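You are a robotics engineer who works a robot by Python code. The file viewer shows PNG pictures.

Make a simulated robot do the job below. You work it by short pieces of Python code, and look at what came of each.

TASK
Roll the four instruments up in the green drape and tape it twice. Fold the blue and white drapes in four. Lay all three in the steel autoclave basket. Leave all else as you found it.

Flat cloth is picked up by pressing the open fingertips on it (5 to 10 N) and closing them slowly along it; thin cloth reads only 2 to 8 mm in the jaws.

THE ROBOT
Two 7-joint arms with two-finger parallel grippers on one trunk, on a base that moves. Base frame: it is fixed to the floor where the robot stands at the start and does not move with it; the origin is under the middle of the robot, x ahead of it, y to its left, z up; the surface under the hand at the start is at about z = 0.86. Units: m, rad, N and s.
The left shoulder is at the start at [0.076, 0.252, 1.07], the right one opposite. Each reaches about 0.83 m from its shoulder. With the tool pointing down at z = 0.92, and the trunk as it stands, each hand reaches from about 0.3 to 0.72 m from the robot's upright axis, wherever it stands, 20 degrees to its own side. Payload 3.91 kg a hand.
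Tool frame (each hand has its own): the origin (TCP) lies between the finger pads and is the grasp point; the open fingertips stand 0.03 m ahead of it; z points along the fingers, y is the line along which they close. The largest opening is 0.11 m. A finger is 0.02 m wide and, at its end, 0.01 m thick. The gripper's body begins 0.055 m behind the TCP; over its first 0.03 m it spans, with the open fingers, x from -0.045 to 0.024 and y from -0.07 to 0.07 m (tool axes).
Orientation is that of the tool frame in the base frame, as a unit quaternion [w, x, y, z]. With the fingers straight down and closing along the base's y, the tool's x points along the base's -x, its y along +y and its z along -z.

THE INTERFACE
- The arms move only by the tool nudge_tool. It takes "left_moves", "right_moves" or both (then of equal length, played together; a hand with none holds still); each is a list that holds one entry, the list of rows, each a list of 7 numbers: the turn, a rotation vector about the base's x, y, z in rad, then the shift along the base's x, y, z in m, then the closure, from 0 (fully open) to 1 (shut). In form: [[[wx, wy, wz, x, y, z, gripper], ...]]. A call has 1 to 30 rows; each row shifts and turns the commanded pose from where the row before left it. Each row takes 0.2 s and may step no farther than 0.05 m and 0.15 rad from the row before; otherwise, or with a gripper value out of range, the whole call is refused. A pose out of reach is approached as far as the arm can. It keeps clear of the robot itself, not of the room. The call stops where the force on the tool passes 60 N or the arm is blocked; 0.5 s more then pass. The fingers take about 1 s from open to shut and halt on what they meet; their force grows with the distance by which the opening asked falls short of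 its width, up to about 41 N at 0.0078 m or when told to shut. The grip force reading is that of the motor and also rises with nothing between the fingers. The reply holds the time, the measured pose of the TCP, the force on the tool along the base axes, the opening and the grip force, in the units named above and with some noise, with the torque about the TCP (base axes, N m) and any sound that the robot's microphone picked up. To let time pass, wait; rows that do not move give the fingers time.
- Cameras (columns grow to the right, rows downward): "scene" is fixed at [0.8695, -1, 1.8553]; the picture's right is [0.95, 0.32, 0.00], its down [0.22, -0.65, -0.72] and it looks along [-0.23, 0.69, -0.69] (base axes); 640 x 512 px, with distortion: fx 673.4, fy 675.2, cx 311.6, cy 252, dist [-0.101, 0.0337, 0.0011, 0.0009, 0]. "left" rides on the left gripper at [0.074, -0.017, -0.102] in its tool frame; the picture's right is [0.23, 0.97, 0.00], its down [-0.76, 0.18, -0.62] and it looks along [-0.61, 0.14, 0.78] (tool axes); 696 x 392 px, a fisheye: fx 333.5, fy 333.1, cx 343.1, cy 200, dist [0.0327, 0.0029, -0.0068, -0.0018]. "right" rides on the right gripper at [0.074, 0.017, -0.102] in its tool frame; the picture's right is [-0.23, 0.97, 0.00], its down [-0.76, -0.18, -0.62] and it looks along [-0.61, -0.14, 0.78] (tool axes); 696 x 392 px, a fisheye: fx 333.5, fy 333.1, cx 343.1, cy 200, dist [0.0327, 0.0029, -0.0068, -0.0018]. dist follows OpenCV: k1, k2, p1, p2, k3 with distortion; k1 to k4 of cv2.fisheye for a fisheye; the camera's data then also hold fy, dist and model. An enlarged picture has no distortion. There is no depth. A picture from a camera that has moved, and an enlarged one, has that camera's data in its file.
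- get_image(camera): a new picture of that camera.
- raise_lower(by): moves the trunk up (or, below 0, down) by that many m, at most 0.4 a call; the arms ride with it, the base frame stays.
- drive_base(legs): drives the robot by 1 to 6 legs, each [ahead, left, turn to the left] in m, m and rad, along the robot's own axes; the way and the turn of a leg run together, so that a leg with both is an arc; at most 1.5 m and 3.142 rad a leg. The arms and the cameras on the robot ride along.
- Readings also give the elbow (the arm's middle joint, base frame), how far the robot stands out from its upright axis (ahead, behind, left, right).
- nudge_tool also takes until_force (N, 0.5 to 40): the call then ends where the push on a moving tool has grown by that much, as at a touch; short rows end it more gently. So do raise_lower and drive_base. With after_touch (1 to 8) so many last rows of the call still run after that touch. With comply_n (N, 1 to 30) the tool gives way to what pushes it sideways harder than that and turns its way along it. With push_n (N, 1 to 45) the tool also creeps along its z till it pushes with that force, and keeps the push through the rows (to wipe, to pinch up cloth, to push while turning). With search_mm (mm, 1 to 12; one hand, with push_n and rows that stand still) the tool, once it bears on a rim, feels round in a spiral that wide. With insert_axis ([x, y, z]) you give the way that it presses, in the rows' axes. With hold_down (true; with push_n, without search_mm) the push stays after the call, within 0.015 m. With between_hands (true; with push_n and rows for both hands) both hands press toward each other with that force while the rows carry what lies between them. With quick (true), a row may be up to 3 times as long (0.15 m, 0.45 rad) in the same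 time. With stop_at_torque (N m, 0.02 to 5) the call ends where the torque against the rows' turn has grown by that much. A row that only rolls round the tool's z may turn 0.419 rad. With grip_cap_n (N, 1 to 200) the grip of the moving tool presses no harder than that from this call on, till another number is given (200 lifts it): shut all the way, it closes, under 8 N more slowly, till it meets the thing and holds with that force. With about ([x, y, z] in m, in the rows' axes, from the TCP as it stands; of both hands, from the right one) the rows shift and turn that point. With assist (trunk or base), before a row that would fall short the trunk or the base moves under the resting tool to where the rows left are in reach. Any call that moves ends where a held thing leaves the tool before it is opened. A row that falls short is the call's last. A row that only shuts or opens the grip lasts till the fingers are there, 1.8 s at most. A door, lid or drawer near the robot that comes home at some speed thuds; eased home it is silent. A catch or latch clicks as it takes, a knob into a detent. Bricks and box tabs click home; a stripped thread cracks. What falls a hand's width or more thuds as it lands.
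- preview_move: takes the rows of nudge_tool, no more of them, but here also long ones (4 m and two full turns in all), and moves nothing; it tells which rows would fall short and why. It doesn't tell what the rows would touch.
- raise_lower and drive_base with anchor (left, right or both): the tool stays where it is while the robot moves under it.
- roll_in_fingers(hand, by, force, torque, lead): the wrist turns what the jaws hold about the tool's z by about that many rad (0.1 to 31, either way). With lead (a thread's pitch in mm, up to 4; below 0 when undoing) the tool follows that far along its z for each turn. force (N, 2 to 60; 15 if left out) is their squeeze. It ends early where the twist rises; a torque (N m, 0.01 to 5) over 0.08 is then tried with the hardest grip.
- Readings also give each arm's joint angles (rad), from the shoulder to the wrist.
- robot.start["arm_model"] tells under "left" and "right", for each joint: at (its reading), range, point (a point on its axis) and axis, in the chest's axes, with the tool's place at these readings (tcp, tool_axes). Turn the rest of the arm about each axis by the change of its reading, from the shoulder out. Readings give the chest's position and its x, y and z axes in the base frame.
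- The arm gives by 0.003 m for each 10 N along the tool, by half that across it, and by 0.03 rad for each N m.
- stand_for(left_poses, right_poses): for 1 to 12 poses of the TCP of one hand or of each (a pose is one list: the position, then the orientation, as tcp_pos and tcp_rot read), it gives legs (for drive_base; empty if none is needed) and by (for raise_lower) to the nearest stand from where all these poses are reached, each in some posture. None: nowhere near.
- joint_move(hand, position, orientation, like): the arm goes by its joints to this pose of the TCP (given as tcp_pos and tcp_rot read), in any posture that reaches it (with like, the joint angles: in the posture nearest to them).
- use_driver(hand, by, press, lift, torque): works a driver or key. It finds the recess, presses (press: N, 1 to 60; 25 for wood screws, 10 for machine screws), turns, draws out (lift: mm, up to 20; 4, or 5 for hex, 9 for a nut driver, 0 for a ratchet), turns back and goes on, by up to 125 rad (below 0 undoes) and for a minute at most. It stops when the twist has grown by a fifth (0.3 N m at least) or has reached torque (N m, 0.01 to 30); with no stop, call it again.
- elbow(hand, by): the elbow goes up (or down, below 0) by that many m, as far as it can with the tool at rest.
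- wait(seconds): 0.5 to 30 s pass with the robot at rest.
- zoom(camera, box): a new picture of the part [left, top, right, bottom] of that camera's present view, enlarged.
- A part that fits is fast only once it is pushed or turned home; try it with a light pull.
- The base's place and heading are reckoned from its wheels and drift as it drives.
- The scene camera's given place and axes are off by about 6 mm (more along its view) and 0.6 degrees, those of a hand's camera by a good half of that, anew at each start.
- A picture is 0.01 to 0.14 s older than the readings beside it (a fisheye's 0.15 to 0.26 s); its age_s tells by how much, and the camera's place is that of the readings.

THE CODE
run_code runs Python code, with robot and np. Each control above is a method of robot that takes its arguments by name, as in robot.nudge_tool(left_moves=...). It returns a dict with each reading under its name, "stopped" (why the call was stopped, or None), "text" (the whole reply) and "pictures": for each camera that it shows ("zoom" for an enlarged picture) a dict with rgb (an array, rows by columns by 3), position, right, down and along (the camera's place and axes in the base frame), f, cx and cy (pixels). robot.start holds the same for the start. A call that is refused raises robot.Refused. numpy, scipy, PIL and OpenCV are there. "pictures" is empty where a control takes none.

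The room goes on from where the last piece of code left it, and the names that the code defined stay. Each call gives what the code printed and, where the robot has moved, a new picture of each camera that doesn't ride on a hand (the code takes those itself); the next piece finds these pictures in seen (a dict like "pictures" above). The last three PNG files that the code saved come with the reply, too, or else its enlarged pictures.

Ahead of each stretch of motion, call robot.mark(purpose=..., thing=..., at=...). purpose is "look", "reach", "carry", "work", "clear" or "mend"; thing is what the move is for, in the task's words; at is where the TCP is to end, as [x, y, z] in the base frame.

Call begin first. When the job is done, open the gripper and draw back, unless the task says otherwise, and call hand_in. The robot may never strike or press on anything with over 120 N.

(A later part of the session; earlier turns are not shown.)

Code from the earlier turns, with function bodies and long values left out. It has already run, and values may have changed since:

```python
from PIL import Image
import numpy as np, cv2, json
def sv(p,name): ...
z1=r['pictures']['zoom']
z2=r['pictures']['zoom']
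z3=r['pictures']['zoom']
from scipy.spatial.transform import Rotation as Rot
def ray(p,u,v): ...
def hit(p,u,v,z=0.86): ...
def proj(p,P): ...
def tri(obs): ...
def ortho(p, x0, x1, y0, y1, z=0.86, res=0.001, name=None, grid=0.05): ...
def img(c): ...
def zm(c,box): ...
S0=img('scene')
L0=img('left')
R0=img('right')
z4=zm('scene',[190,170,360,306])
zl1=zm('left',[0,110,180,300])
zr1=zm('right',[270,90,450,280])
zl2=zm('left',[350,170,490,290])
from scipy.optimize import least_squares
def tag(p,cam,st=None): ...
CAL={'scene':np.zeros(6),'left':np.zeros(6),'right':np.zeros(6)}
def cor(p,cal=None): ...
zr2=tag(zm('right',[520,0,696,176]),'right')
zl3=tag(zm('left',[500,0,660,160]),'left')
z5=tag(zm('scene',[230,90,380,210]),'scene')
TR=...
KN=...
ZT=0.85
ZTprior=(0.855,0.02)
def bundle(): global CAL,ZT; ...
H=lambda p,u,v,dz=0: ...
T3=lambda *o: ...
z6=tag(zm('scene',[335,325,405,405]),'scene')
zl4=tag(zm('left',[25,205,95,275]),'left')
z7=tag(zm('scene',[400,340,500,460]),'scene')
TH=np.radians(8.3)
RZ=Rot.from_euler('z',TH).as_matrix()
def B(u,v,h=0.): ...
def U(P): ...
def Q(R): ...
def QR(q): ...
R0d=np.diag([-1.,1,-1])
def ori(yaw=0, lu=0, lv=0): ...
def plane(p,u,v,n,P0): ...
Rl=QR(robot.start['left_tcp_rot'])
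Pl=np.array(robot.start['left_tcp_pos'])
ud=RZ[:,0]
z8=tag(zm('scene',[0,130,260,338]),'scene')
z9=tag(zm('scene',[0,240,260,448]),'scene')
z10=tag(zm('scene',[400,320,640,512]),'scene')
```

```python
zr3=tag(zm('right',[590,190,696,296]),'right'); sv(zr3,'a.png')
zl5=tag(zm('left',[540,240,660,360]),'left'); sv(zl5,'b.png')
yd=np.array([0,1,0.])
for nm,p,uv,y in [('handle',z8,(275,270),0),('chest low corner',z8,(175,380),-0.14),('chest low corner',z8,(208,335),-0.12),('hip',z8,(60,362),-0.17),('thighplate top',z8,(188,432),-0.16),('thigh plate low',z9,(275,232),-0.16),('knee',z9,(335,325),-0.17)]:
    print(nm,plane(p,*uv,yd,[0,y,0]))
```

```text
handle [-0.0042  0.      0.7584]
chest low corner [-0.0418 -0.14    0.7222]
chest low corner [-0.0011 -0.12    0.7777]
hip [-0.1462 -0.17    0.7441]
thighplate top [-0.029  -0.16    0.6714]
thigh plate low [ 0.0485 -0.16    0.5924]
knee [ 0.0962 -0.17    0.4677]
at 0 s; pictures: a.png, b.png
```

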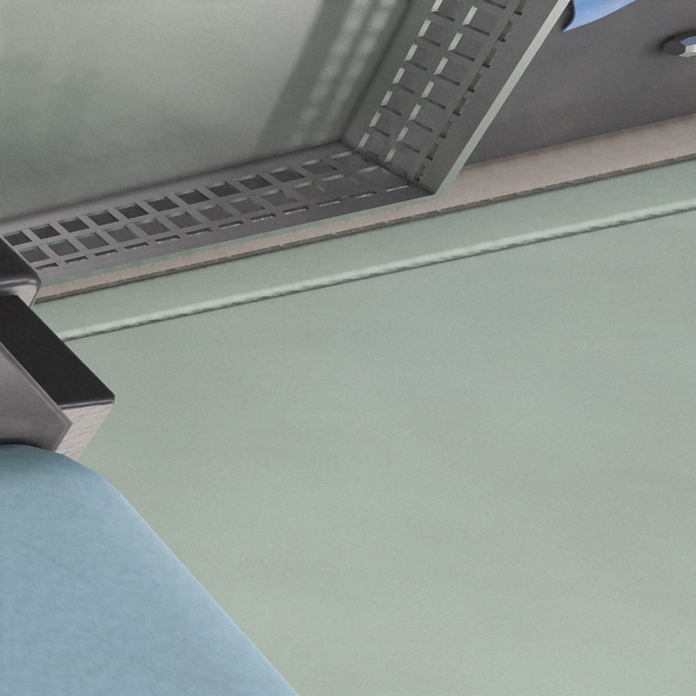

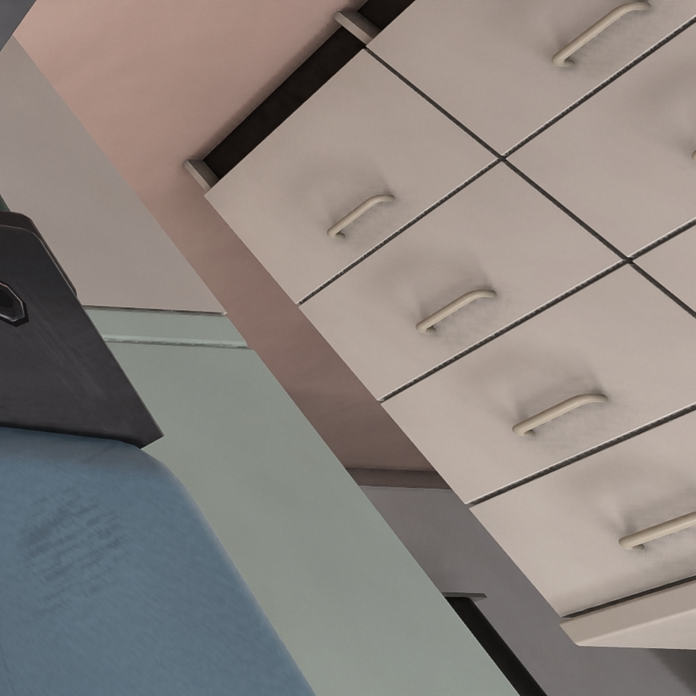

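```python
def linev(obs):
    A=[];b=[]
    for p,u,v in obs:
        o,d=ray(cor(p),u,v); o=U(o); d=RZ.T@d
        n=np.array([d[2],-d[0]]); n/=np.linalg.norm(n); A.append(n); b.append(n@o[[0,2]])
    return np.linalg.lstsq(np.array(A),np.array(b),rcond=None)[0]
print('foot',linev([(zr3,380,272),(z10,219,391)]),linev([(zl5,200,345),(z10,219,391)]),linev([(zr3,380,272),(z10,214,100)]))
print('slab lower edge',linev([(zr3,380,224),(z10,210,417)]))
print('table back edge',linev([(zr3,580,140),(z10,196,300)]))
AM=robot.start['arm_model']
def fk(hand,q,cp=None,ca=None):
    m=AM[hand]; R=np.eye(3); t=np.zeros(3); pts=[]; axs=[]
    for i in range(7):
        a=np.array(m['axis'][i]); a=a/np.linalg.norm(a); p=np.array(m['point'][i])
        pts.append(R@p+t); axs.append(R@a)
        Ri=Rot.from_rotvec(a*(q[i]-m['at'][i])).as_matrix()
        t=R@(p-Ri@p)+t; R=R@Ri
    P=R@np.array(m['tcp'])+t; Rt=R@np.array(m['tool_axes']).T
    cp=np.array(cp if cp is not None else ST['chest position']); C=np.array(ca if ca is not None else ST['chest axes']).T
    return C@P+cp, C@Rt, np.array(pts)@C.T+cp, np.array(axs)@C.T
ST=dict(robot.start)
for h in('left','right'):
    P,R,pts,axs=fk(h,ST[h+'_joint angles']); print(P,ST[h+'_tcp_pos']); print(pts, ST[h+'_elbow'])
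    print(np.linalg.norm(pts[3]-pts[1]),np.linalg.norm(pts[5]-pts[3]),np.linalg.norm(P-pts[5]))
def ik(hand,P,R,q0,cp=None,ca=None,it=60,margin=0.03):
    q=np.array(q0,float); rg=np.array(AM[hand]['range'])
    for k in range(it):
        p,r,pts,axs=fk(hand,q,cp,ca)
        e=np.r_[P-p,0.25*Rot.from_matrix(R@r.T).as_rotvec()]
        if np.linalg.norm(e)<2e-4: break
        J=np.vstack([np.cross(axs,p-pts).T,0.25*axs.T])
        w=np.ones(7)
        for _ in range(3):
            Jw=J*w; dq=w*(Jw.T@np.linalg.solve(Jw@Jw.T+1e-4*np.eye(6),e))
            bad=((q<=rg[:,0]+margin)&(dq<0))|((q>=rg[:,1]-margin)&(dq>0))
            if not bad.any(): break
            w[bad]=0
        s=np.abs(dq).max()
        if s>0.25: dq*=0.25/s
        q=np.clip(q+dq,rg[:,0]+margin,rg[:,1]-margin)
    return q,float(np.linalg.norm(e))
def prev(hand,P,R):
    p0=np.array(ST[hand+'_tcp_pos']); r0=QR(ST[hand+'_tcp_rot'])
    row=list(Rot.from_matrix(R@r0.T).as_rotvec())+list(P-p0)+[0]
    return robot.preview_move(**{hand+'_moves':[[[float(x) for x in row]]]})['text']
print(prev('left',B(.585,.24,.03),ori(90)))
print(prev('left',B(.585,.24,.03),ori(-90)))
print(prev('right',B(.585,-.43,.03),ori(15)))
print(prev('left',B(.35,.0,.03),ori(-90)))
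print(prev('left',B(.35,.0,.03),ori(90)))
```

```text
foot [0.8764 0.0499] [0.8757 0.0538] [0.875  0.0508]
slab lower edge [0.8756 0.0215]
table back edge [0.8704 0.0009]
[0.3433 0.1281 1.1448] [0.3433, 0.1284, 1.1453]
[[0.076  0.1819 1.0697]
 [0.076  0.2519 1.0697]
 [0.1437 0.309  1.1158]
 [0.3119 0.4182 1.2381]
 [0.3377 0.3289 1.2818]
 [0.3443 0.1269 1.3348]
 [0.344  0.1273 1.2799]] [0.3111, 0.4179, 1.238]
0.33414259512851674 0.3086327325675142 0.1899978044766146
[ 0.4887 -0.3189  1.1168] [0.4879, -0.3183, 1.1171]
[[ 0.076  -0.1821  1.0697]
 [ 0.076  -0.2521  1.0697]
 [ 0.1106 -0.3195  1.1347]
 [ 0.2175 -0.4623  1.2875]
 [ 0.3129 -0.4296  1.307 ]
 [ 0.4902 -0.319   1.3068]
 [ 0.4897 -0.319   1.2517]] [0.2169, -0.4621, 1.2879]
0.3341585844829169 0.3086489608407506 0.19000280407544257
every row is in reach
every row is in reach
every row is in reach
every row is in reach
left hand would fall short: row 1 (row 1: joint 1, 7 at its end (1 is at the shoulder); short by 0.034 m and 0.209 rad; another posture of the arm reaches the last pose; with assist the robot looks for a place from which the rows are in reach)
at 0 s; pictures: scene
```

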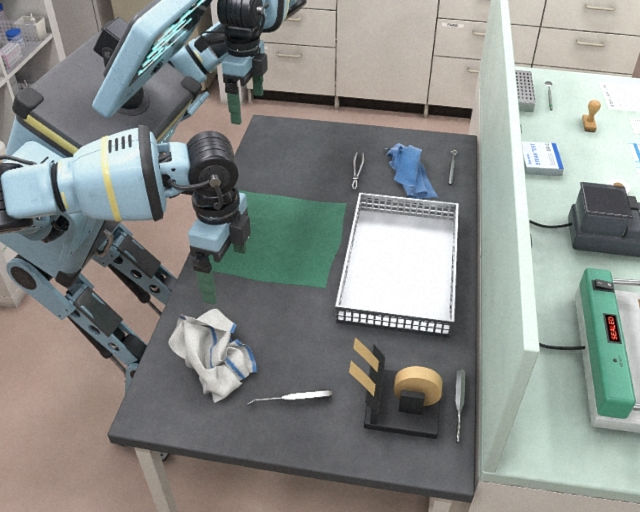

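```python
def chest_at(u,v,dz=0):
    cp=RZ@np.array([u+0.058,v,0])+np.array([0,0,1.08+dz]); ca=(RZ@np.array(robot.start['chest axes']).T).T
    return cp,ca
def follow(hand,poses,q,cp,ca,n=12):
    for name,P,R in poses:
        p0,r0,_,_=fk(hand,q,cp,ca); w=Rot.from_matrix(R@r0.T).as_rotvec(); worst=0
        for t in np.linspace(0,1,n+1)[1:]:
            q,e=ik(hand,p0+(P-p0)*t,Rot.from_rotvec(w*t).as_matrix()@r0,q,cp,ca); worst=max(worst,e)
        pts=fk(hand,q,cp,ca)[2]
        print(hand,name,'err %.4f worst %.4f'%(e,worst),q.round(2),'elbow',U(pts[3]).round(2))
    return q
for nm,P in dict(f_tip=H(z5,528,421,.006),f_piv=H(z5,535,374,.012),f_e1=H(z5,539,269,.006),f_e2=H(z5,567,271,.006),f_k1=H(z5,528,308,.006),f_k2=H(z5,566,312,.006),m_end=H(z3,488,279,.004),m_neck=H(z3,498,190,.004),m_head=H(z3,502,160,.006),e1_end=H(z1,581,327,.008),e1_neck=H(z1,424,341,.008),e1_tip=H(z1,314,362,.008)).items(): print(nm,U(P))
cp,ca=chest_at(0.11,-0.03)
follow('left',[('forceps',B(.575,.24,.03),ori(-90)),('place',B(.47,0,.035),ori(-90)),('mirror',B(.807,.27,.03),ori(-90,8)),('place',B(.47,0,.035),ori(-90,8))],ST['left_joint angles'],cp,ca)
follow('right',[('e1',B(.58,-.425,.03),ori(16)),('place',B(.47,-.05,.035),ori(90)),('e2',B(.835,-.36,.034),ori(90,17)),('place',B(.47,0,.035),ori(90,10))],ST['right_joint angles'],cp,ca)
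follow('right',[('e1',B(.58,-.425,.03),ori(16)),('place',B(.47,-.05,.035),ori(-90)),('e2',B(.835,-.36,.034),ori(-90,17)),('place',B(.47,0,.035),ori(-90,10))],ST['right_joint angles'],cp,ca)
zw=tag(zm('scene',[160,300,270,410]),'scene'); sv(zw,'a.png')
zb=tag(zm('scene',[378,135,446,203]),'scene'); sv(zb,'b.png')
zwr=tag(zm('right',[250,0,410,110]),'right'); sv(zwr,'c.png')
```

```text
f_tip [0.5799 0.1635 0.006 ]
f_piv [0.579 0.2   0.012]
f_e1 [0.5669 0.3131 0.006 ]
f_e2 [0.5839 0.3137 0.006 ]
f_k1 [0.5656 0.272  0.006 ]
f_k2 [0.5884 0.2716 0.006 ]
m_end [0.8086 0.2236 0.004 ]
m_neck [0.8125 0.3248 0.004 ]
m_head [0.8142 0.358  0.006 ]
e1_end [ 0.6182 -0.4273  0.008 ]
e1_neck [ 0.5338 -0.4511  0.008 ]
e1_tip [ 0.477  -0.4747  0.008 ]
left forceps err 0.0000 worst 0.0000 [ 2.06  1.   -1.46  2.02  1.56 -1.63 -0.55] elbow [0.39 0.49 0.2 ]
left place err 0.0000 worst 0.0000 [ 2.08  0.34 -1.49  2.14  1.57 -1.65  0.22] elbow [0.51 0.31 0.2 ]
left mirror err 0.0001 worst 0.0001 [ 2.1   0.53 -1.48  0.94  1.45 -1.49 -1.16] elbow [0.49 0.36 0.21]
left place err 0.0000 worst 0.0001 [ 2.09  0.33 -1.5   2.21  1.44 -1.68  0.3 ] elbow [0.51 0.3  0.2 ]
right e1 err 0.0000 worst 0.0000 [-0.18  2.1   0.51  1.91  1.86 -1.18  0.31] elbow [ 0.33 -0.56  0.33]
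right place err 0.0974 worst 0.0974 [-0.77  2.54  1.37  2.23  1.66 -1.3   0.25] elbow [ 0.47 -0.45  0.28]
right e2 err 0.0073 worst 0.0073 [-1.05  2.54  1.65  0.98  1.4  -1.32 -1.18] elbow [ 0.48 -0.45  0.21]
right place err 0.1725 worst 0.1725 [-0.83  2.54  1.43  2.26  1.5  -1.41  0.5 ] elbow [ 0.47 -0.45  0.26]
right e1 err 0.0000 worst 0.0000 [-0.18  2.1   0.51  1.91  1.86 -1.18  0.31] elbow [ 0.33 -0.56  0.33]
right place err 0.0883 worst 0.0883 [-0.75  2.54  1.33  2.15  1.81 -1.22  2.97] elbow [ 0.47 -0.45  0.28]
right e2 err 0.0075 worst 0.0075 [-0.97  2.54  1.49  0.98  1.52 -1.25  1.97] elbow [ 0.48 -0.45  0.22]
right place err 0.1433 worst 0.1433 [-0.91  2.54  1.49  2.11  1.58 -1.32  2.97] elbow [ 0.47 -0.45  0.24]
at 0 s; pictures: a.png, b.png, c.png
```

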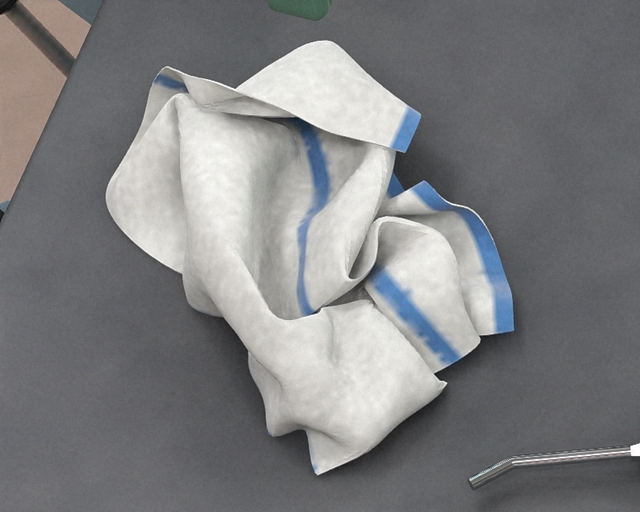

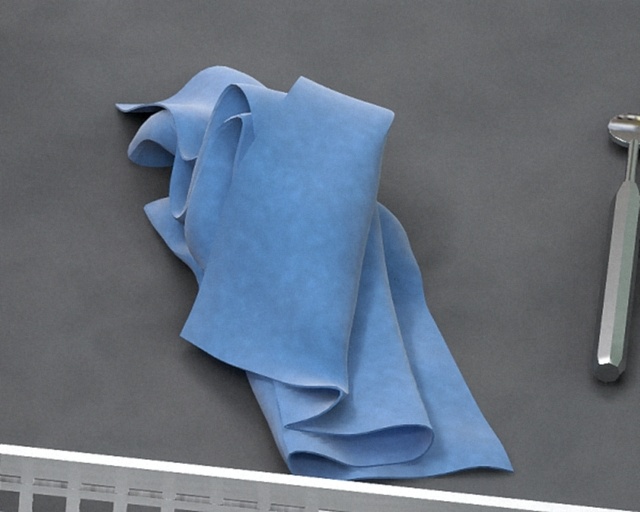

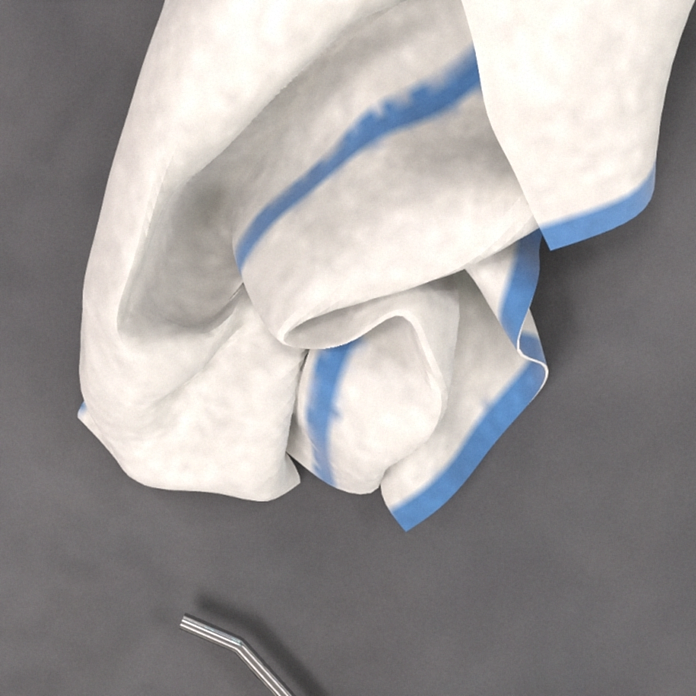

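```python
HANDS=('left','right')
G={'left':0.,'right':0.}
# drift of the base: world = DR*odo + DT
DR=np.eye(3); DT=np.zeros(3)
def upd(r,show=True):
    global ST
    for k,v in r.items():
        if k not in('pictures','text'): ST[k]=v
    if show: rep(r)
    return r
def pose(h): return DR@np.array(ST[h+'_tcp_pos'])+DT, DR@QR(ST[h+'_tcp_rot'])
def rep(r):
    print('t',r.get('time_s'),'stopped:',r.get('stopped'))
    for h in HANDS:
        P,R=pose(h); print(' ',h,'uvh',U(P),'tip',U(P+R[:,2]*.03),'z',(RZ.T@R[:,2]).round(2),'F',(RZ.T@np.array(ST[h+'_ft_force'])).round(1),'open',ST[h+'_opening'],'gf',ST[h+'_grasp_force'],'q',np.round(ST[h+'_joint angles'],2))
    for l in r.get('text','').split('\n'):
        if not l.startswith(('left_','right_','time_s','trunk travel','robot x','stands out','chest')) and l.strip(): print('  |',l)
def gg(w): return float(np.clip(1-w/0.11,0,1))
def slerp(Ra,Rb,t): return Rot.from_rotvec(Rot.from_matrix(Rb@Ra.T).as_rotvec()*t).as_matrix()@Ra
def traj(h,wps,v=0.2,w=0.65,smooth=0.5,start=None,T=None):
    # wps: (P,R,g[,v]); None keeps the former value. Returns one pose per row.
    P,R,g=start if start is not None else (*pose(h),G[h])
    ks=[(P,R,g)]; ts=[0.]
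    for wp in wps:
        P2=P if wp[0] is None else np.array(wp[0],float); R2=R if wp[1] is None else wp[1]; g2=g if wp[2] is None else wp[2]
        vv=wp[3] if len(wp)>3 else v
        d=max(np.linalg.norm(P2-P)/vv,np.linalg.norm(Rot.from_matrix(R2@R.T).as_rotvec())/w,abs(g2-g)*1.0,1e-3)
        ts.append(ts[-1]+d); ks.append((P2,R2,g2)); P,R,g=P2,R2,g2
    ts=np.array(ts); tot=ts[-1]+smooth
    n=int(np.ceil(max(tot,T or 0)/0.2-1e-6)); sc=(n*0.2-smooth)/ts[-1]; ts=ts*sc
    def at(t):
        t=np.clip(t,0,ts[-1]); i=min(np.searchsorted(ts,t,side='right')-1,len(ts)-2); a=(t-ts[i])/(ts[i+1]-ts[i])
        return ks[i][0]*(1-a)+ks[i+1][0]*a, slerp(ks[i][1],ks[i+1][1],a), ks[i][2]*(1-a)+ks[i+1][2]*a
    out=[]
    for k in range(1,n+1):
        S=[at(k*0.2-s) for s in np.linspace(0,smooth,9)]
        out.append((np.mean([s[0] for s in S],0),Rot.from_matrix(np.array([s[1] for s in S])).mean().as_matrix(),float(np.clip(np.mean([s[2] for s in S]),0,1))))
    out[-1]=ks[-1]
    return out
def torows(h,tr,start=None):
    P,R=start if start is not None else pose(h); rows=[]
    for P2,R2,g in tr:
        w=DR.T@Rot.from_matrix(R2@R.T).as_rotvec(); d=DR.T@(P2-P)
        rows.append([float(x) for x in np.r_[w,d,1.0 if g>0.9999 else g]]); P,R=P2,R2
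    return rows
def pad(left,right):
    T={h:t for h,t in(('left',left),('right',right)) if t is not None}
    n=max(len(t) for t in T.values())
    return {h:list(t)+[t[-1]]*(n-len(t)) for h,t in T.items()},n
def check(left=None,right=None):
    T,n=pad(left,right); k=max(1,int(np.ceil(n/30))); idx=list(range(n-1,-1,-k))[::-1]
    t=robot.preview_move(**{h+'_moves':[torows(h,[T[h][i] for i in idx])] for h in T})['text']; return t
def play(left=None,right=None,show=True,**kw):
    T,n=pad(left,right); rows={h:torows(h,T[h]) for h in T}
    m=int(np.ceil(n/30)); step=int(np.ceil(n/m))
    for i in range(0,n,step):
        r=robot.nudge_tool(**{h+'_moves':[rows[h][i:i+step]] for h in T},**kw)
        for h in T: G[h]=rows[h][min(i+step,n)-1][6]
        upd(r,False)
        if r.get('stopped'): break
    if show: rep(r)
    return r
def raw(left=None,right=None,show=True,**kw):
    # rows given in table axes
    a={}
    for h,rs in(('left',left),('right',right)):
        if rs is not None:
            M=DR.T@RZ
            a[h+'_moves']=[[[float(x) for x in np.r_[M@np.array(q[:3]),M@np.array(q[3:6]),q[6]]] for q in rs]]; G[h]=rs[-1][6]
    return upd(robot.nudge_tool(**a,**kw),show)
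def mark(p,t,at): robot.mark(purpose=p,thing=t,at=[float(x) for x in DR.T@(np.array(at)-DT)])
def TP(u,v,h,R):
    # TCP for a given place of the fingertips' middle
    return B(u,v,h)-R[:,2]*0.03
def pic(c,box=None,name=None):
    p=img(c) if box is None else zm(c,box)
    p=tag(p,c,ST)
    if c!='scene':
        p['odo']={k:np.array(p[k]) for k in('position','right','down','along','Rt')}
        for k in('right','down','along','Rt'): p[k]=DR@np.array(p[k])
        p['position']=DR@np.array(p['position'])+DT
    if name: sv(p,name)
    return p
mark('reach','instruments',B(.58,.23,.1))
r=upd(robot.drive_base(legs=[[0.111,-0.0215,float(TH-0.002)]]))
print(ST['robot x, y, heading'],ST['chest position'],ST['stands out'])
L1=pic('left',name='l.png'); R1=pic('right',name='r.png')
```

```text
t 1.8 stopped: None
  left uvh [0.453  0.0981 0.2885] tip [0.453  0.0984 0.2585] z [-0.    0.01 -1.  ] F [-0.1  0.  -0.2] open 0.11 gf 0.0 q [ 2.72  0.61 -1.36  2.    2.28 -1.83  1.54]
  right uvh [ 0.5968 -0.3493  0.2601] tip [ 0.5966 -0.3493  0.2301] z [-0.01  0.   -1.  ] F [ 0.1 -0.  -0.1] open 0.11 gf 0.0 q [ 0.07  2.4   0.72  1.64  2.29 -1.58  0.56]
[0.1146, -0.0106, 0.145] [0.171, -0.005, 1.0803] [0.54, 0.31, 0.48, 0.54]
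at 2 s; pictures: scene, l.png, r.png
```

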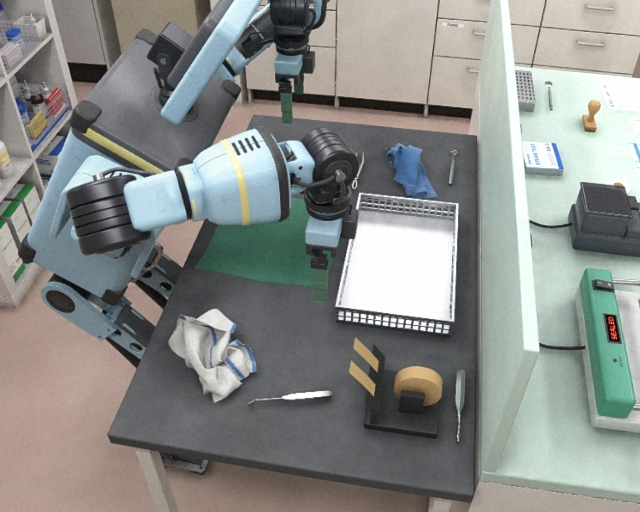

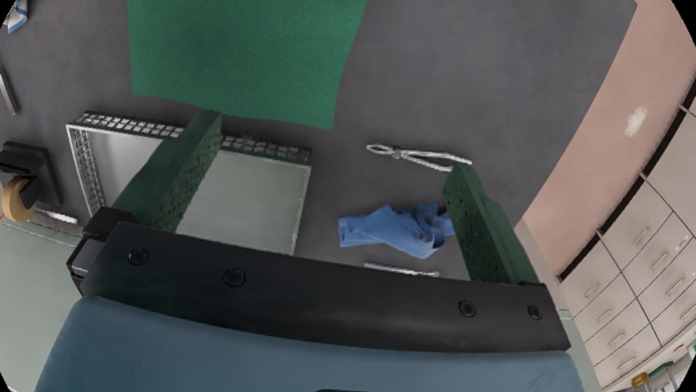

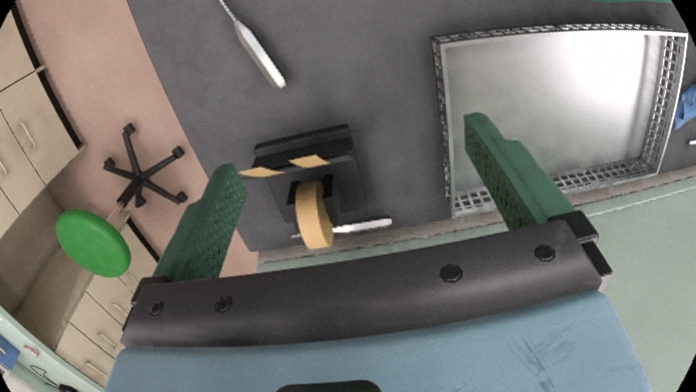

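```python
def ortho2(p,u0,u1,v0,v1,h=0.,res=0.0005,name=None,grid=0.02,lab=None):
    us=np.arange(u1,u0,-res); vs=np.arange(v1,v0,-res)
    X,Y=np.meshgrid(us,vs,indexing='ij')
    W=np.stack([X.ravel(),Y.ravel(),np.full(X.size,ZT+h)],1)@RZ.T
    q=cor(p); uv=proj(q,W); beh=((W-q['position'])@q['along'])<=0; uv[beh]=-100
    uv=uv.reshape(X.shape+(2,)).astype(np.float32)
    im=np.ascontiguousarray(cv2.remap(np.asarray(p['rgb']).astype(np.uint8),uv[...,0],uv[...,1],cv2.INTER_CUBIC))
    if grid:
        ov=im.copy(); gu=np.arange(np.ceil(u0/grid)*grid,u1,grid); gv=np.arange(np.ceil(v0/grid)*grid,v1,grid)
        for x in gu: r=int(round((u1-x)/res)); cv2.line(ov,(0,r),(im.shape[1],r),(255,255,0),1)
        for y in gv: c=int(round((v1-y)/res)); cv2.line(ov,(c,0),(c,im.shape[0]),(255,255,0),1)
        im=cv2.addWeighted(ov,0.18,im,0.82,0)
        for x in gu: r=int(round((u1-x)/res)); cv2.putText(im,'%.2f'%x,(0,r+3),0,0.35,(255,255,0),1)
        for y in gv: c=int(round((v1-y)/res)); cv2.putText(im,'%.2f'%y,(c-16,10),0,0.33,(255,255,0),1)
    if name: Image.fromarray(im).save(name)
    return im
HU=lambda p,u,v,dz=0: U(H(p,u,v,dz))
def TU(*o):
    X,e=T3(*o); return U(X),np.round(e,4)
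zr4=pic('right',[220,100,410,290],'a.png'); zl6=pic('left',[320,110,490,290],'b.png'); zr5=pic('right',[200,0,310,110],'c.png')
print('green FL',HU(L1,333,129),'was',U([0.5479,0.1915,0.858]),' FR',HU(L1,132,92),'was',U([0.5835,-0.0848,.858]))
```

```text
green FL [0.5692 0.1115 0.    ] was [0.5698 0.1104 0.0011]  FR [ 0.5632 -0.1704  0.    ] was [ 0.5651 -0.1681  0.0011]
at 2 s; pictures: a.png, b.png, c.png
```

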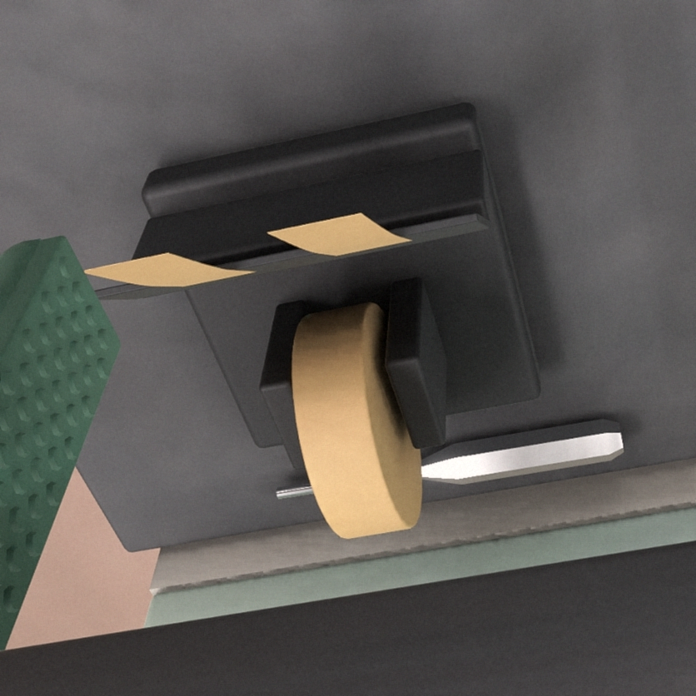

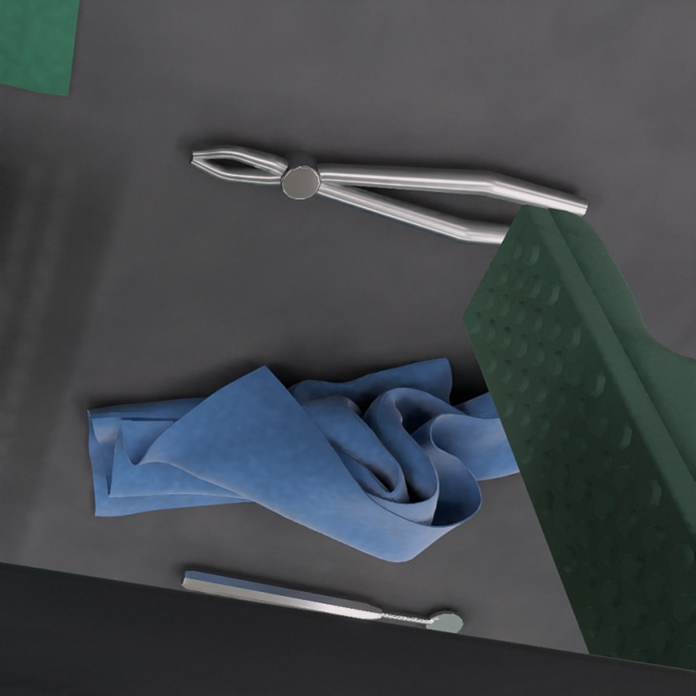

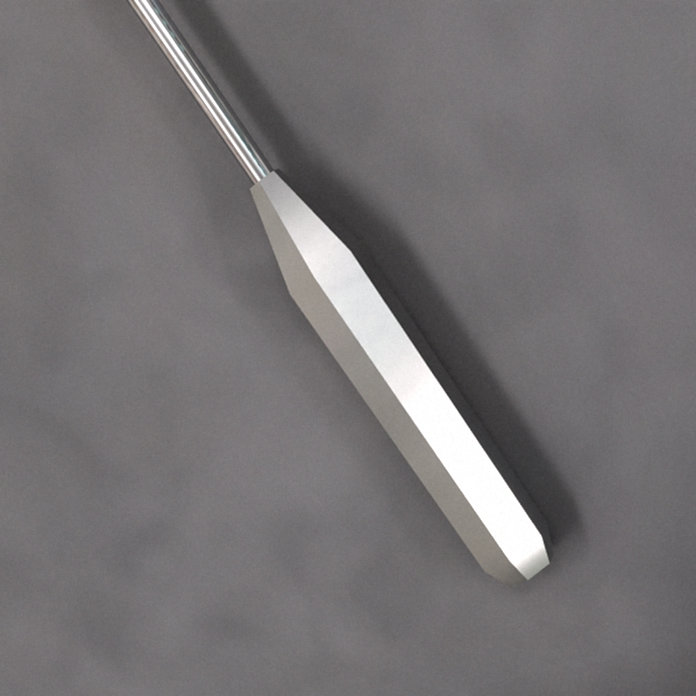

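```python
print('e1 neck',TU((zr5,263,180),(z1,424,341)),HU(zr5,263,180,.008),'end',HU(zr5,522,568,.008))
print('e2 end',TU((zr4,622,443),(z7,363,128)),'neck',TU((zr4,422,471),(z7,357,298)),'tip',TU((zr4,278,494),(z7,352,431)))
print('tape1',TU((zr4,85,271),(z6,186,301)),TU((zr4,169,253),(z6,199,227)))
print('tape2',TU((zr4,267,233),(z6,212,148)),TU((zr4,360,213),(z6,225,78)))
print('plate',TU((zr4,481,214),(z6,339,124)))
print('forceps tip',TU((zl6,192,157),(z5,528,422)),'piv',TU((zl6,300,182),(z5,535,373)),'k1',TU((zl6,490,185),(z5,528,308)),'k2',TU((zl6,468,236),(z5,566,312)),'e',TU((zl6,586,208),(z5,539,269)))
print('mirror end',TU((zl6,183,580),(zb,607,372)),'neck',TU((zl6,381,615),(zb,630,182)),'head',TU((zl6,446,622),(zb,628,130)))
# right arm, other shoulder branch
Pg=B(.565,-.442,.13); Rg=ori(15.7)
q,e=ik('right',Pg,Rg,[2.1,1.1,-1.5,2.0,1.56,-1.6,0.3]); print(q,e,U(fk('right',q)[2][3]))
q0=np.array(ST['right_joint angles'])
for t in np.linspace(0,1,9):
    P,R,pts,_=fk('right',q0+(q-q0)*t); print(U(P).round(3),(RZ.T@R[:,2]).round(2),U(pts[3]).round(2))
qR=q
follow('right',[('e1',B(.565,-.442,.03),ori(16)),('place',B(.46,0.0,.035),ori(90)),('e2',B(.835,-.36,.034),ori(-90,17)),('place',B(.48,-.08,.035),ori(90,0))],q,None,None)
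```

```text
e1 neck (array([ 0.5342, -0.4519,  0.0093]), array([0.0002, 0.0002])) [ 0.5345 -0.4523  0.008 ] end [ 0.6178 -0.4294  0.008 ]
e2 end (array([ 0.8426, -0.3407,  0.0117]), array([0.0011, 0.0011])) neck (array([ 0.8418, -0.4261,  0.0086]), array([0.0008, 0.0008])) tip (array([ 0.8402, -0.4897,  0.0097]), array([0.0001, 0.0001]))
tape1 (array([ 0.6514, -0.462 ,  0.1228]), array([0.0004, 0.0004])) (array([ 0.6513, -0.439 ,  0.1233]), array([0.0001, 0.0001]))
tape2 (array([ 0.6513, -0.4131,  0.1236]), array([0.0002, 0.0002])) (array([ 0.6514, -0.3892,  0.1234]), array([0.0001, 0.0001]))
plate (array([ 0.6816, -0.3655,  0.0823]), array([0.0008, 0.0008]))
forceps tip (array([0.5804, 0.1598, 0.0082]), array([0., 0.])) piv (array([0.579 , 0.2003, 0.0126]), array([0.0001, 0.0001])) k1 (array([0.5662, 0.2709, 0.0075]), array([0.0007, 0.0007])) k2 (array([0.5891, 0.2723, 0.0066]), array([0.0012, 0.0012])) e (array([0.5674, 0.3104, 0.0081]), array([0.0003, 0.0003]))
mirror end (array([0.8085, 0.2194, 0.0059]), array([0.001, 0.001])) neck (array([0.8126, 0.3248, 0.0063]), array([0.0001, 0.0001])) head (array([0.8117, 0.3598, 0.0043]), array([0.0007, 0.0007]))
[ 2.2652  1.2725 -1.4102  1.8811  1.7033 -1.8372  0.3536] 2.966032560271089e-06 [ 0.3085 -0.5913  0.2353]
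[ 0.598 -0.349  0.26 ] [-0.01  0.   -1.  ] [ 0.33 -0.49  0.43]
[ 0.562 -0.45   0.278] [ 0.06 -0.03 -1.  ] [ 0.26 -0.53  0.42]
[ 0.519 -0.525  0.266] [ 0.08  0.01 -1.  ] [ 0.2  -0.56  0.39]
[ 0.486 -0.567  0.23 ] [ 0.09  0.08 -0.99] [ 0.17 -0.59  0.34]
[ 0.476 -0.577  0.184] [ 0.08  0.16 -0.98] [ 0.16 -0.61  0.29]
[ 0.488 -0.559  0.143] [ 0.05  0.22 -0.98] [ 0.18 -0.61  0.25]
[ 0.512 -0.523  0.119] [ 0.01  0.22 -0.98] [ 0.22 -0.61  0.22]
[ 0.541 -0.48   0.116] [-0.01  0.15 -0.99] [ 0.26 -0.61  0.21]
[ 0.565 -0.442  0.13 ] [ 0.  0. -1.] [ 0.31 -0.59  0.24]
right e1 err 0.0001 worst 0.0001 [ 2.1   1.31 -1.51  1.94  1.57 -1.6   0.34] elbow [ 0.3  -0.6   0.21]
right place err 0.0000 worst 0.0000 [ 2.12  0.15 -1.53  2.01  1.58 -1.61  0.29] elbow [ 0.52 -0.3   0.21]
right e2 err 0.0002 worst 0.0002 [ 2.06  0.57 -1.41  0.93  1.35 -1.36  1.93] elbow [ 0.48 -0.44  0.2 ]
right place err 0.3856 worst 0.3856 [ 0.77 -0.37 -0.2   2.48 -1.35 -1.98  2.97] elbow [ 0.28 -0.16 -0.08]
at 2 s; pictures: none, as the robot has not moved
```

```python
mark('reach','instrument (near elevator)',Pg)
r=upd(robot.joint_move(hand='right',position=[float(x) for x in Pg],orientation=Q(Rg),like=[float(x) for x in qR]))
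if not r['stopped']:
    Rf=ori(-91.5); Re=ori(15.5)
    tl=traj('left',[(TP(.578,.228,.10,Rf),Rf,gg(.05)),(TP(.578,.228,.03,Rf),None,None,.12)])
    tr=traj('right',[(TP(.568,-.4425,.03,Re),Re,gg(.04),.1)])
    c=check(tl,tr); print(c)
    if 'every row' in c:
        mark('reach','instruments (forceps and elevator)',tl[-1][0])
        play(tl,tr)
        L2=pic('left',name='l.png'); R2=pic('right',name='r.png')
```

```text
t 7.1 stopped: None
  left uvh [0.4538 0.0979 0.2883] tip [0.4537 0.0981 0.2583] z [-0.    0.01 -1.  ] F [ 0.   0.3 -0.1] open 0.11 gf 0.1 q [ 2.73  0.61 -1.36  2.    2.28 -1.83  1.54]
  right uvh [ 0.5656 -0.4419  0.1297] tip [ 0.5656 -0.442   0.0997] z [ 0. -0. -1.] F [-0.1  0.   0.1] open 0.11 gf 0.2 q [ 2.18  1.26 -1.31  1.88  1.68 -1.86  0.36]
every row is in reach
t 11.0 stopped: None
  left uvh [0.5776 0.2282 0.0604] tip [0.5775 0.2281 0.0304] z [-0. -0. -1.] F [ 0.2 -0.   0. ] open 0.051 gf 0.0 q [ 2.14  0.97 -1.48  2.01  1.63 -1.66 -0.55]
  right uvh [ 0.5673 -0.4428  0.0604] tip [ 0.5673 -0.4428  0.0304] z [-0.  0. -1.] F [-0.1  0.   0. ] open 0.0398 gf 0.0 q [ 2.04  1.3  -1.36  1.92  1.6  -1.7   0.35]
  | left joints allow a turn about the tool's z of: [2.443, -3.491]
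  | right joints allow a turn about the tool's z of: [2.618, -3.316]
at 11 s; pictures: scene, l.png, r.png
```

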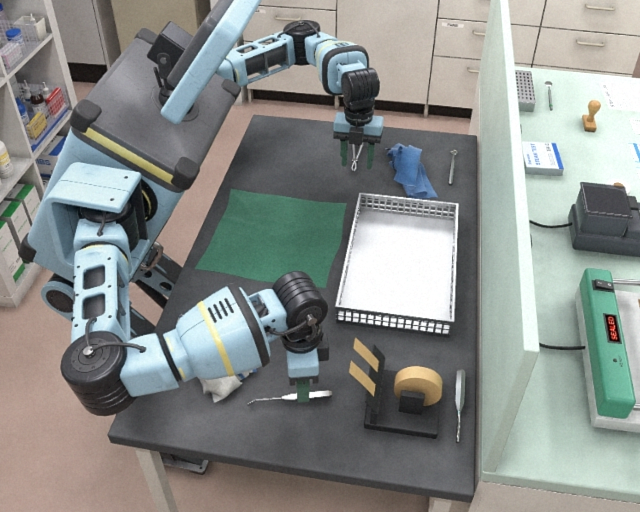

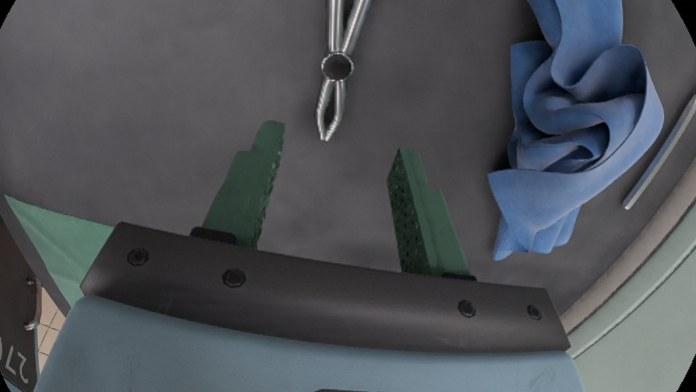

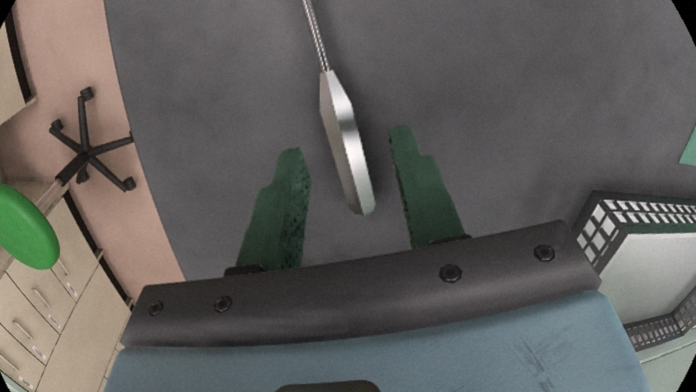

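```python
print('piv',HU(L2,337,66,.0126),'tip',HU(L2,324,140,.007))
print('e1 neck',HU(R2,327,71,.009),'end',HU(R2,361,210,.009))
def draw_fingers(p,h,name,scale=1):
    im=np.asarray(p['rgb']).astype(np.uint8).copy(); P,R=pose(h); w=ST[h+'_opening']/2
    for s in(-1,1):
        c=[P+R@np.array([x,s*y,.03]) for x,y in((-.01,w),(.01,w),(.01,w+.01),(-.01,w+.01))]
        cv2.polylines(im,[proj(cor(p),c).round().astype(np.int32)],True,(255,0,0),1)
        c=[P+R@np.array([.01,s*w,z]) for z in(.03,0,-.03)]
        cv2.polylines(im,[proj(cor(p),c).round().astype(np.int32)],False,(255,0,0),1)
    Image.fromarray(im).save(name)
a=pic('left',[230,40,450,260]); draw_fingers(a,'left','a.png')
b=pic('right',[240,40,460,260]); draw_fingers(b,'right','b.png')
zg=pic('scene',[185,170,365,314]); ortho2(zg,.24,.62,-.22,.18,name='c.png');
zl7=pic('left',[450,0,696,280])
```

```text
piv [0.5677 0.2605 0.0126] tip [0.5691 0.2182 0.007 ]
e1 neck [ 0.5331 -0.4546  0.009 ] end [ 0.6182 -0.4329  0.009 ]
at 11 s; pictures: a.png, b.png, c.png
```

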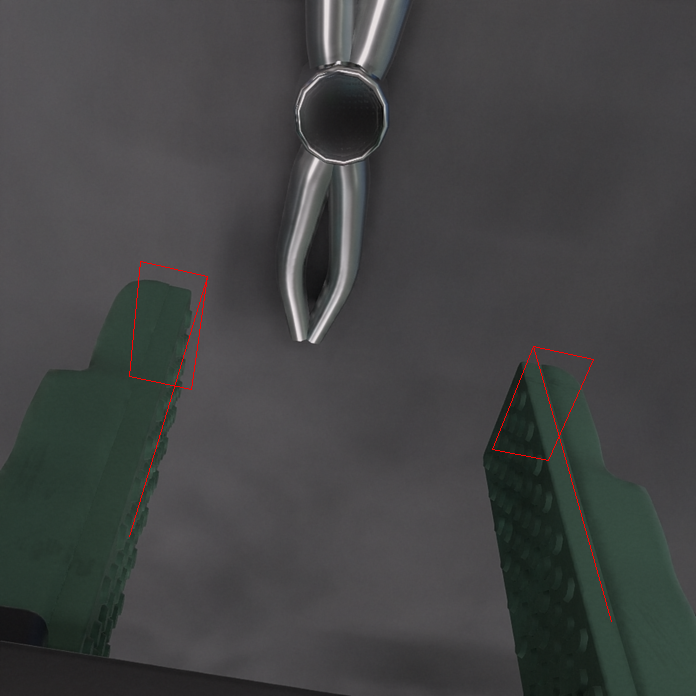

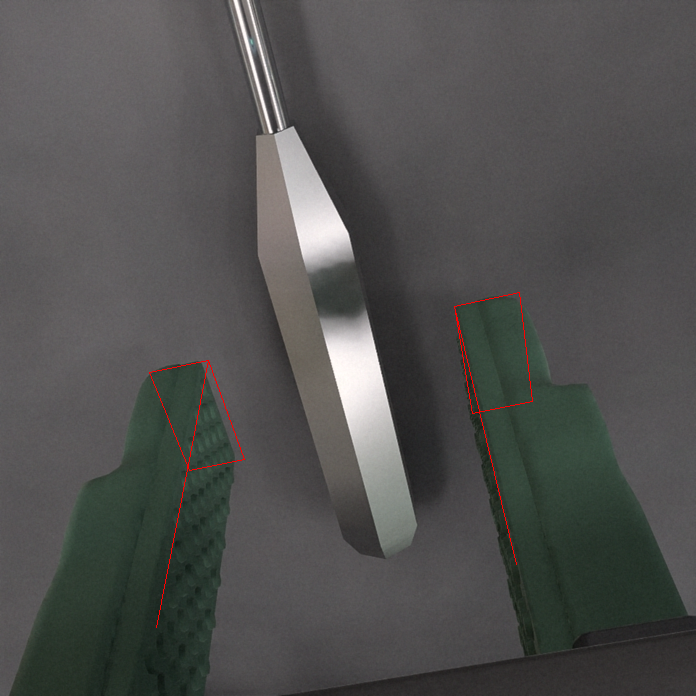

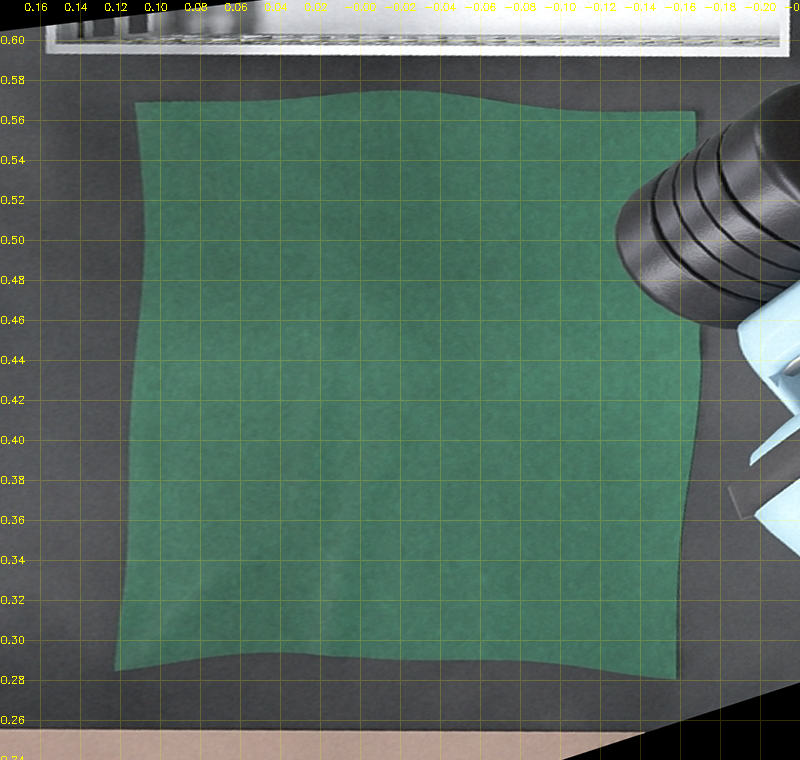

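```python
zz=pic('scene',[320,110,420,210],'a.png')
Lx=pic('left',name='b.png')
print(HU(Lx,337,66,.0126), U(Lx['position']))
ortho2(Lx,.45,.85,.05,.45,h=0.008,name='c.png');
```

```text
[0.5677 0.2605 0.0126] [0.5624 0.3019 0.1616]
at 11 s; pictures: a.png, b.png, c.png
```

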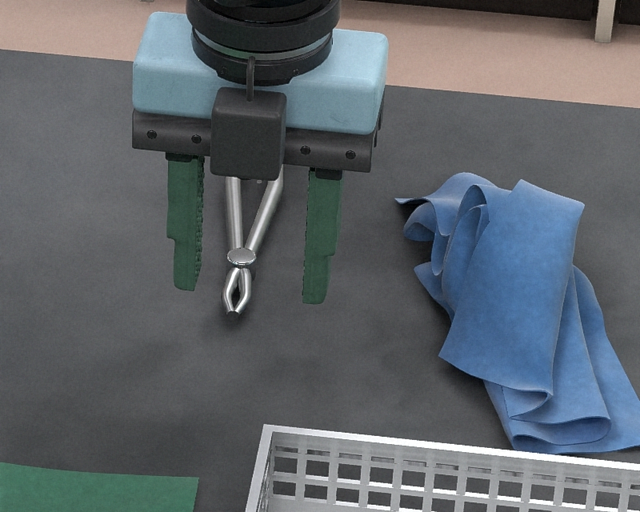

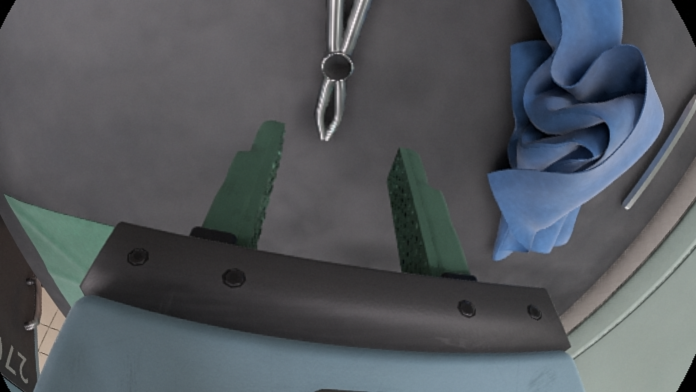

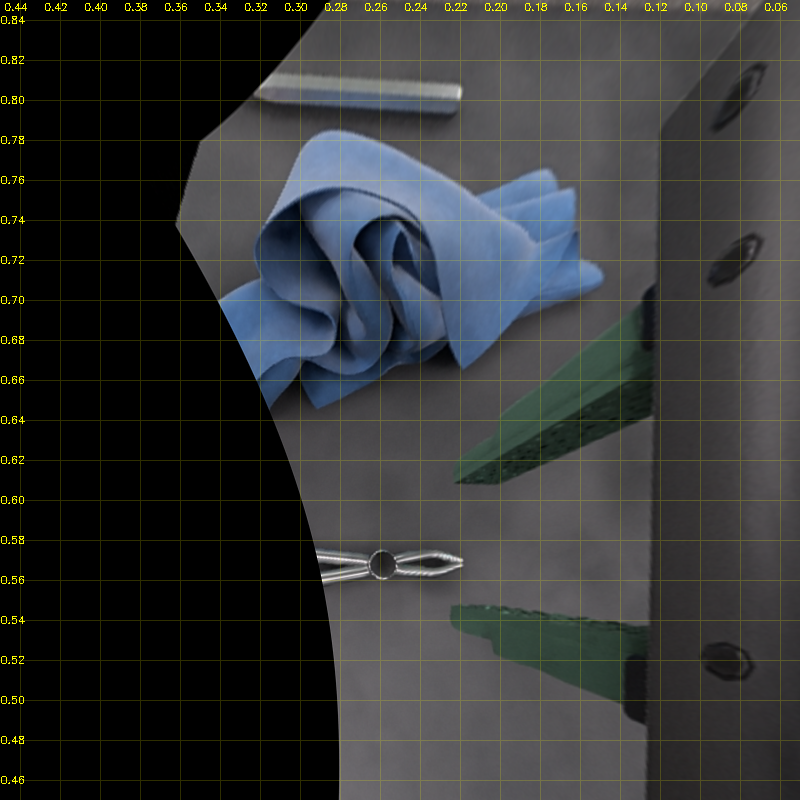

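```python
def setg(ps,g):
    for p in ps: p['grp']=g
setg([L0,zl1,zl2,zl3,zl4,zl5],'L0'); setg([R0,zr1,zr2,zr3],'R0'); setg([L1,zl6],'L1'); setg([R1,zr4,zr5],'R1'); setg([L2,a,zl7,Lx],'L2'); setg([R2,b],'R2')
aL2,bR2=a,b
TR+=[([(zr5,263,180),(z1,424,341),(bR2,275,131)],None),
([(zr4,278,494),(z7,352,431)],None),([(zr4,422,471),(z7,357,298)],None),
([(zr4,85,271),(z6,186,301),(zl4,2,398)],None),([(zr4,267,233),(z6,212,148),(zl4,192,409)],None),([(zr4,360,213),(z6,225,78)],None),
([(zl6,300,182),(z5,535,373),(zl2,290,213)],None),([(zl6,265,365),(zb,181,337),(L2,488,175)],None),([(zl6,69,95),(z4,589,127)],'T'),
([(zl6,381,615),(zb,630,182)],None),([(aL2,341,115),(zz,241,256)],None),([(aL2,307,342),(zz,233,312)],None),([(zl6,96,516),(zb,513,471)],None)]
FP=[]
def addf(p,h,u,v,x,s):
    P,R=pose(h); FP.append((p,u,v,P+R@np.array([x,s*ST[h+'_opening']/2,.03])))
addf(aL2,'left',190,290,.009,-1); addf(aL2,'left',521,362,.009,1); addf(aL2,'left',484,457,-.009,1)
addf(bR2,'right',204,362,.009,-1); addf(bR2,'right',234,455,-.009,-1); addf(bR2,'right',456,307,.009,1)
def bundle():
    global CAL,ZT,OFF
    gs=sorted({p['grp'] for o,_ in TR for p,_,_ in o if 'grp' in p}); ng=len(gs)
    X0=np.array([T3(*o)[0] for o,_ in TR])
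    def un(x): return {'scene':x[:6],'left':x[6:12],'right':x[12:18]},x[18],dict(zip(gs,x[19:19+3*ng].reshape(-1,3))),x[19+3*ng:].reshape(-1,3)
    loc={}
    def rr(p,u,v,cal):
        k=(id(p),u,v)
        if k not in loc: loc[k]=ray(p,u,v)
        o,d=loc[k]; c=cal[p['cam']]
        w,t=(c[:3],c[3:]) if p['cam']=='scene' else (p['Rt']@c[:3],p['Rt']@c[3:])
        d=d+np.cross(w,d); return o+t,d/np.linalg.norm(d)
    def f(x):
        cal,zt,off,X=un(x); r=[]
        r+=list(cal['scene'][:3]/0.008)+list(cal['scene'][3:]/0.006)
        for h in('left','right'): r+=list(cal[h][:3]/0.005)+list(cal[h][3:]/0.003)
        for g in gs: r+=list(off[g]/0.002)
        r.append((zt-ZTprior[0])/ZTprior[1])
        for (o,c),P in zip(TR,X):
            for p,u,v in o:
                oo,d=rr(p,u,v,cal); oo=oo+off.get(p.get('grp'),0); e=(P-oo)-d*((P-oo)@d); r+=list(e/0.0008)
            if c=='T': r.append((P[2]-zt-0.001)/0.001)
        for L,s in((KN,.003),(FP,.0005)):
            for p,u,v,P in L:
                oo,d=rr(p,u,v,cal); P=np.array(P); e=(P-oo)-d*((P-oo)@d); r+=list(e/s)
        return np.array(r)
    s=least_squares(f,np.r_[CAL['scene'],CAL['left'],CAL['right'],ZT,np.zeros(3*ng),X0.ravel()],loss='soft_l1',x_scale=0.003,max_nfev=40)
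    CAL,zt,OFF,X=un(s.x); print('cost',s.cost,'zt',zt)
    for k in CAL: print(k,CAL[k].round(4))
    for g in gs: print(g,(RZ.T@OFF[g]).round(4))
    return zt,X
zt,X=bundle()
print('piv',TU((aL2,341,115),(zz,241,256)),HU(aL2,341,115,.0126),'tip',HU(aL2,307,342,.007))
print('e1',HU(bR2,275,131,.009),HU(bR2,381,545,.009))
```

```text
cost 12.910175345151005 zt 0.854240175726284
scene [ 0.0038  0.0149  0.0004  0.0032  0.0002 -0.0003]
left [ 0.0069 -0.0024 -0.0026  0.0022  0.0024  0.0023]
right [-0.0009  0.0011  0.0037  0.0035 -0.0016  0.0005]
L0 [ 0.0004 -0.0002  0.0005]
L1 [ 0.0001 -0.0007  0.0003]
L2 [-0.0004  0.0012  0.0002]
R0 [-0.0013 -0.0005  0.0016]
R1 [-0.0014 -0.0004 -0.0002]
R2 [-0.0002  0.0016 -0.0001]
piv (array([0.5692, 0.263 , 0.0171]), array([0.0002, 0.0002])) [0.5695 0.2617 0.0126] tip [0.5713 0.2201 0.007 ]
e1 [ 0.5345 -0.4541  0.009 ] [ 0.6187 -0.4312  0.009 ]
at 11 s; pictures: none, as the robot has not moved
```

```python
Rf=ori(-88); Re=ori(15.3)
tl=traj('left',[(TP(.5685,.289,.028,Rf),Rf,None,.12),(TP(.5685,.290,.009,Rf),None,None,.06)],smooth=.4)
tr=traj('right',[(TP(.568,-.445,.009,Re),Re,None,.05)],smooth=.4)
mark('reach','instruments (forceps and elevator)',TP(.5685,.290,0,Rf))
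play(tl,tr)
L3=pic('left',[230,20,450,240],'a.png')
r=raw(left=[[0,0,0,0,0,-.002,G['left']]]*9,right=[[0,0,0,0,0,-.002,G['right']]]*9,until_force=3)
```

```text
t 12.9 stopped: None
  left uvh [0.5685 0.2904 0.0387] tip [0.5686 0.2905 0.0087] z [ 0.  0. -1.] F [ 0.2 -0.2 -0.2] open 0.051 gf 0.0 q [ 2.08  1.14 -1.48  2.04  1.58 -1.63 -0.64]
  right uvh [ 0.5682 -0.4446  0.0391] tip [ 0.5681 -0.4445  0.0091] z [-0.  0. -1.] F [ 0.1 -0.   0. ] open 0.0398 gf 0.1 q [ 2.    1.3  -1.38  1.92  1.57 -1.65  0.34]
  | left joints allow a turn about the tool's z of: [2.269, -3.491]
  | right joints allow a turn about the tool's z of: [2.618, -3.316]
t 14.5 stopped: stopped in row 5 (left hand): the force on the tool changed by as much as was asked; the commanded pose now lies on the row's line, as far along as the tool got
  left uvh [0.5682 0.2901 0.0324] tip [0.5683 0.2902 0.0024] z [ 0.  0. -1.] F [-0.1  0.2  0.3] open 0.051 gf 0.0 q [ 2.07  1.14 -1.48  2.04  1.57 -1.62 -0.64]
  right uvh [ 0.568  -0.4449  0.032 ] tip [ 0.5679 -0.4448  0.002 ] z [-0.  0. -1.] F [ 0.2 -0.  -0.2] open 0.0398 gf 0.0 q [ 1.98  1.31 -1.38  1.92  1.56 -1.64  0.34]
  | left joints allow a turn about the tool's z of: [2.269, -3.491]
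  | right joints allow a turn about the tool's z of: [2.618, -3.316]
  | stopped in row 5 (left hand): the force on the tool changed by as much as was asked; the commanded pose now lies on the row's line, as far along as the tool got
at 14 s; pictures: scene, a.png
```

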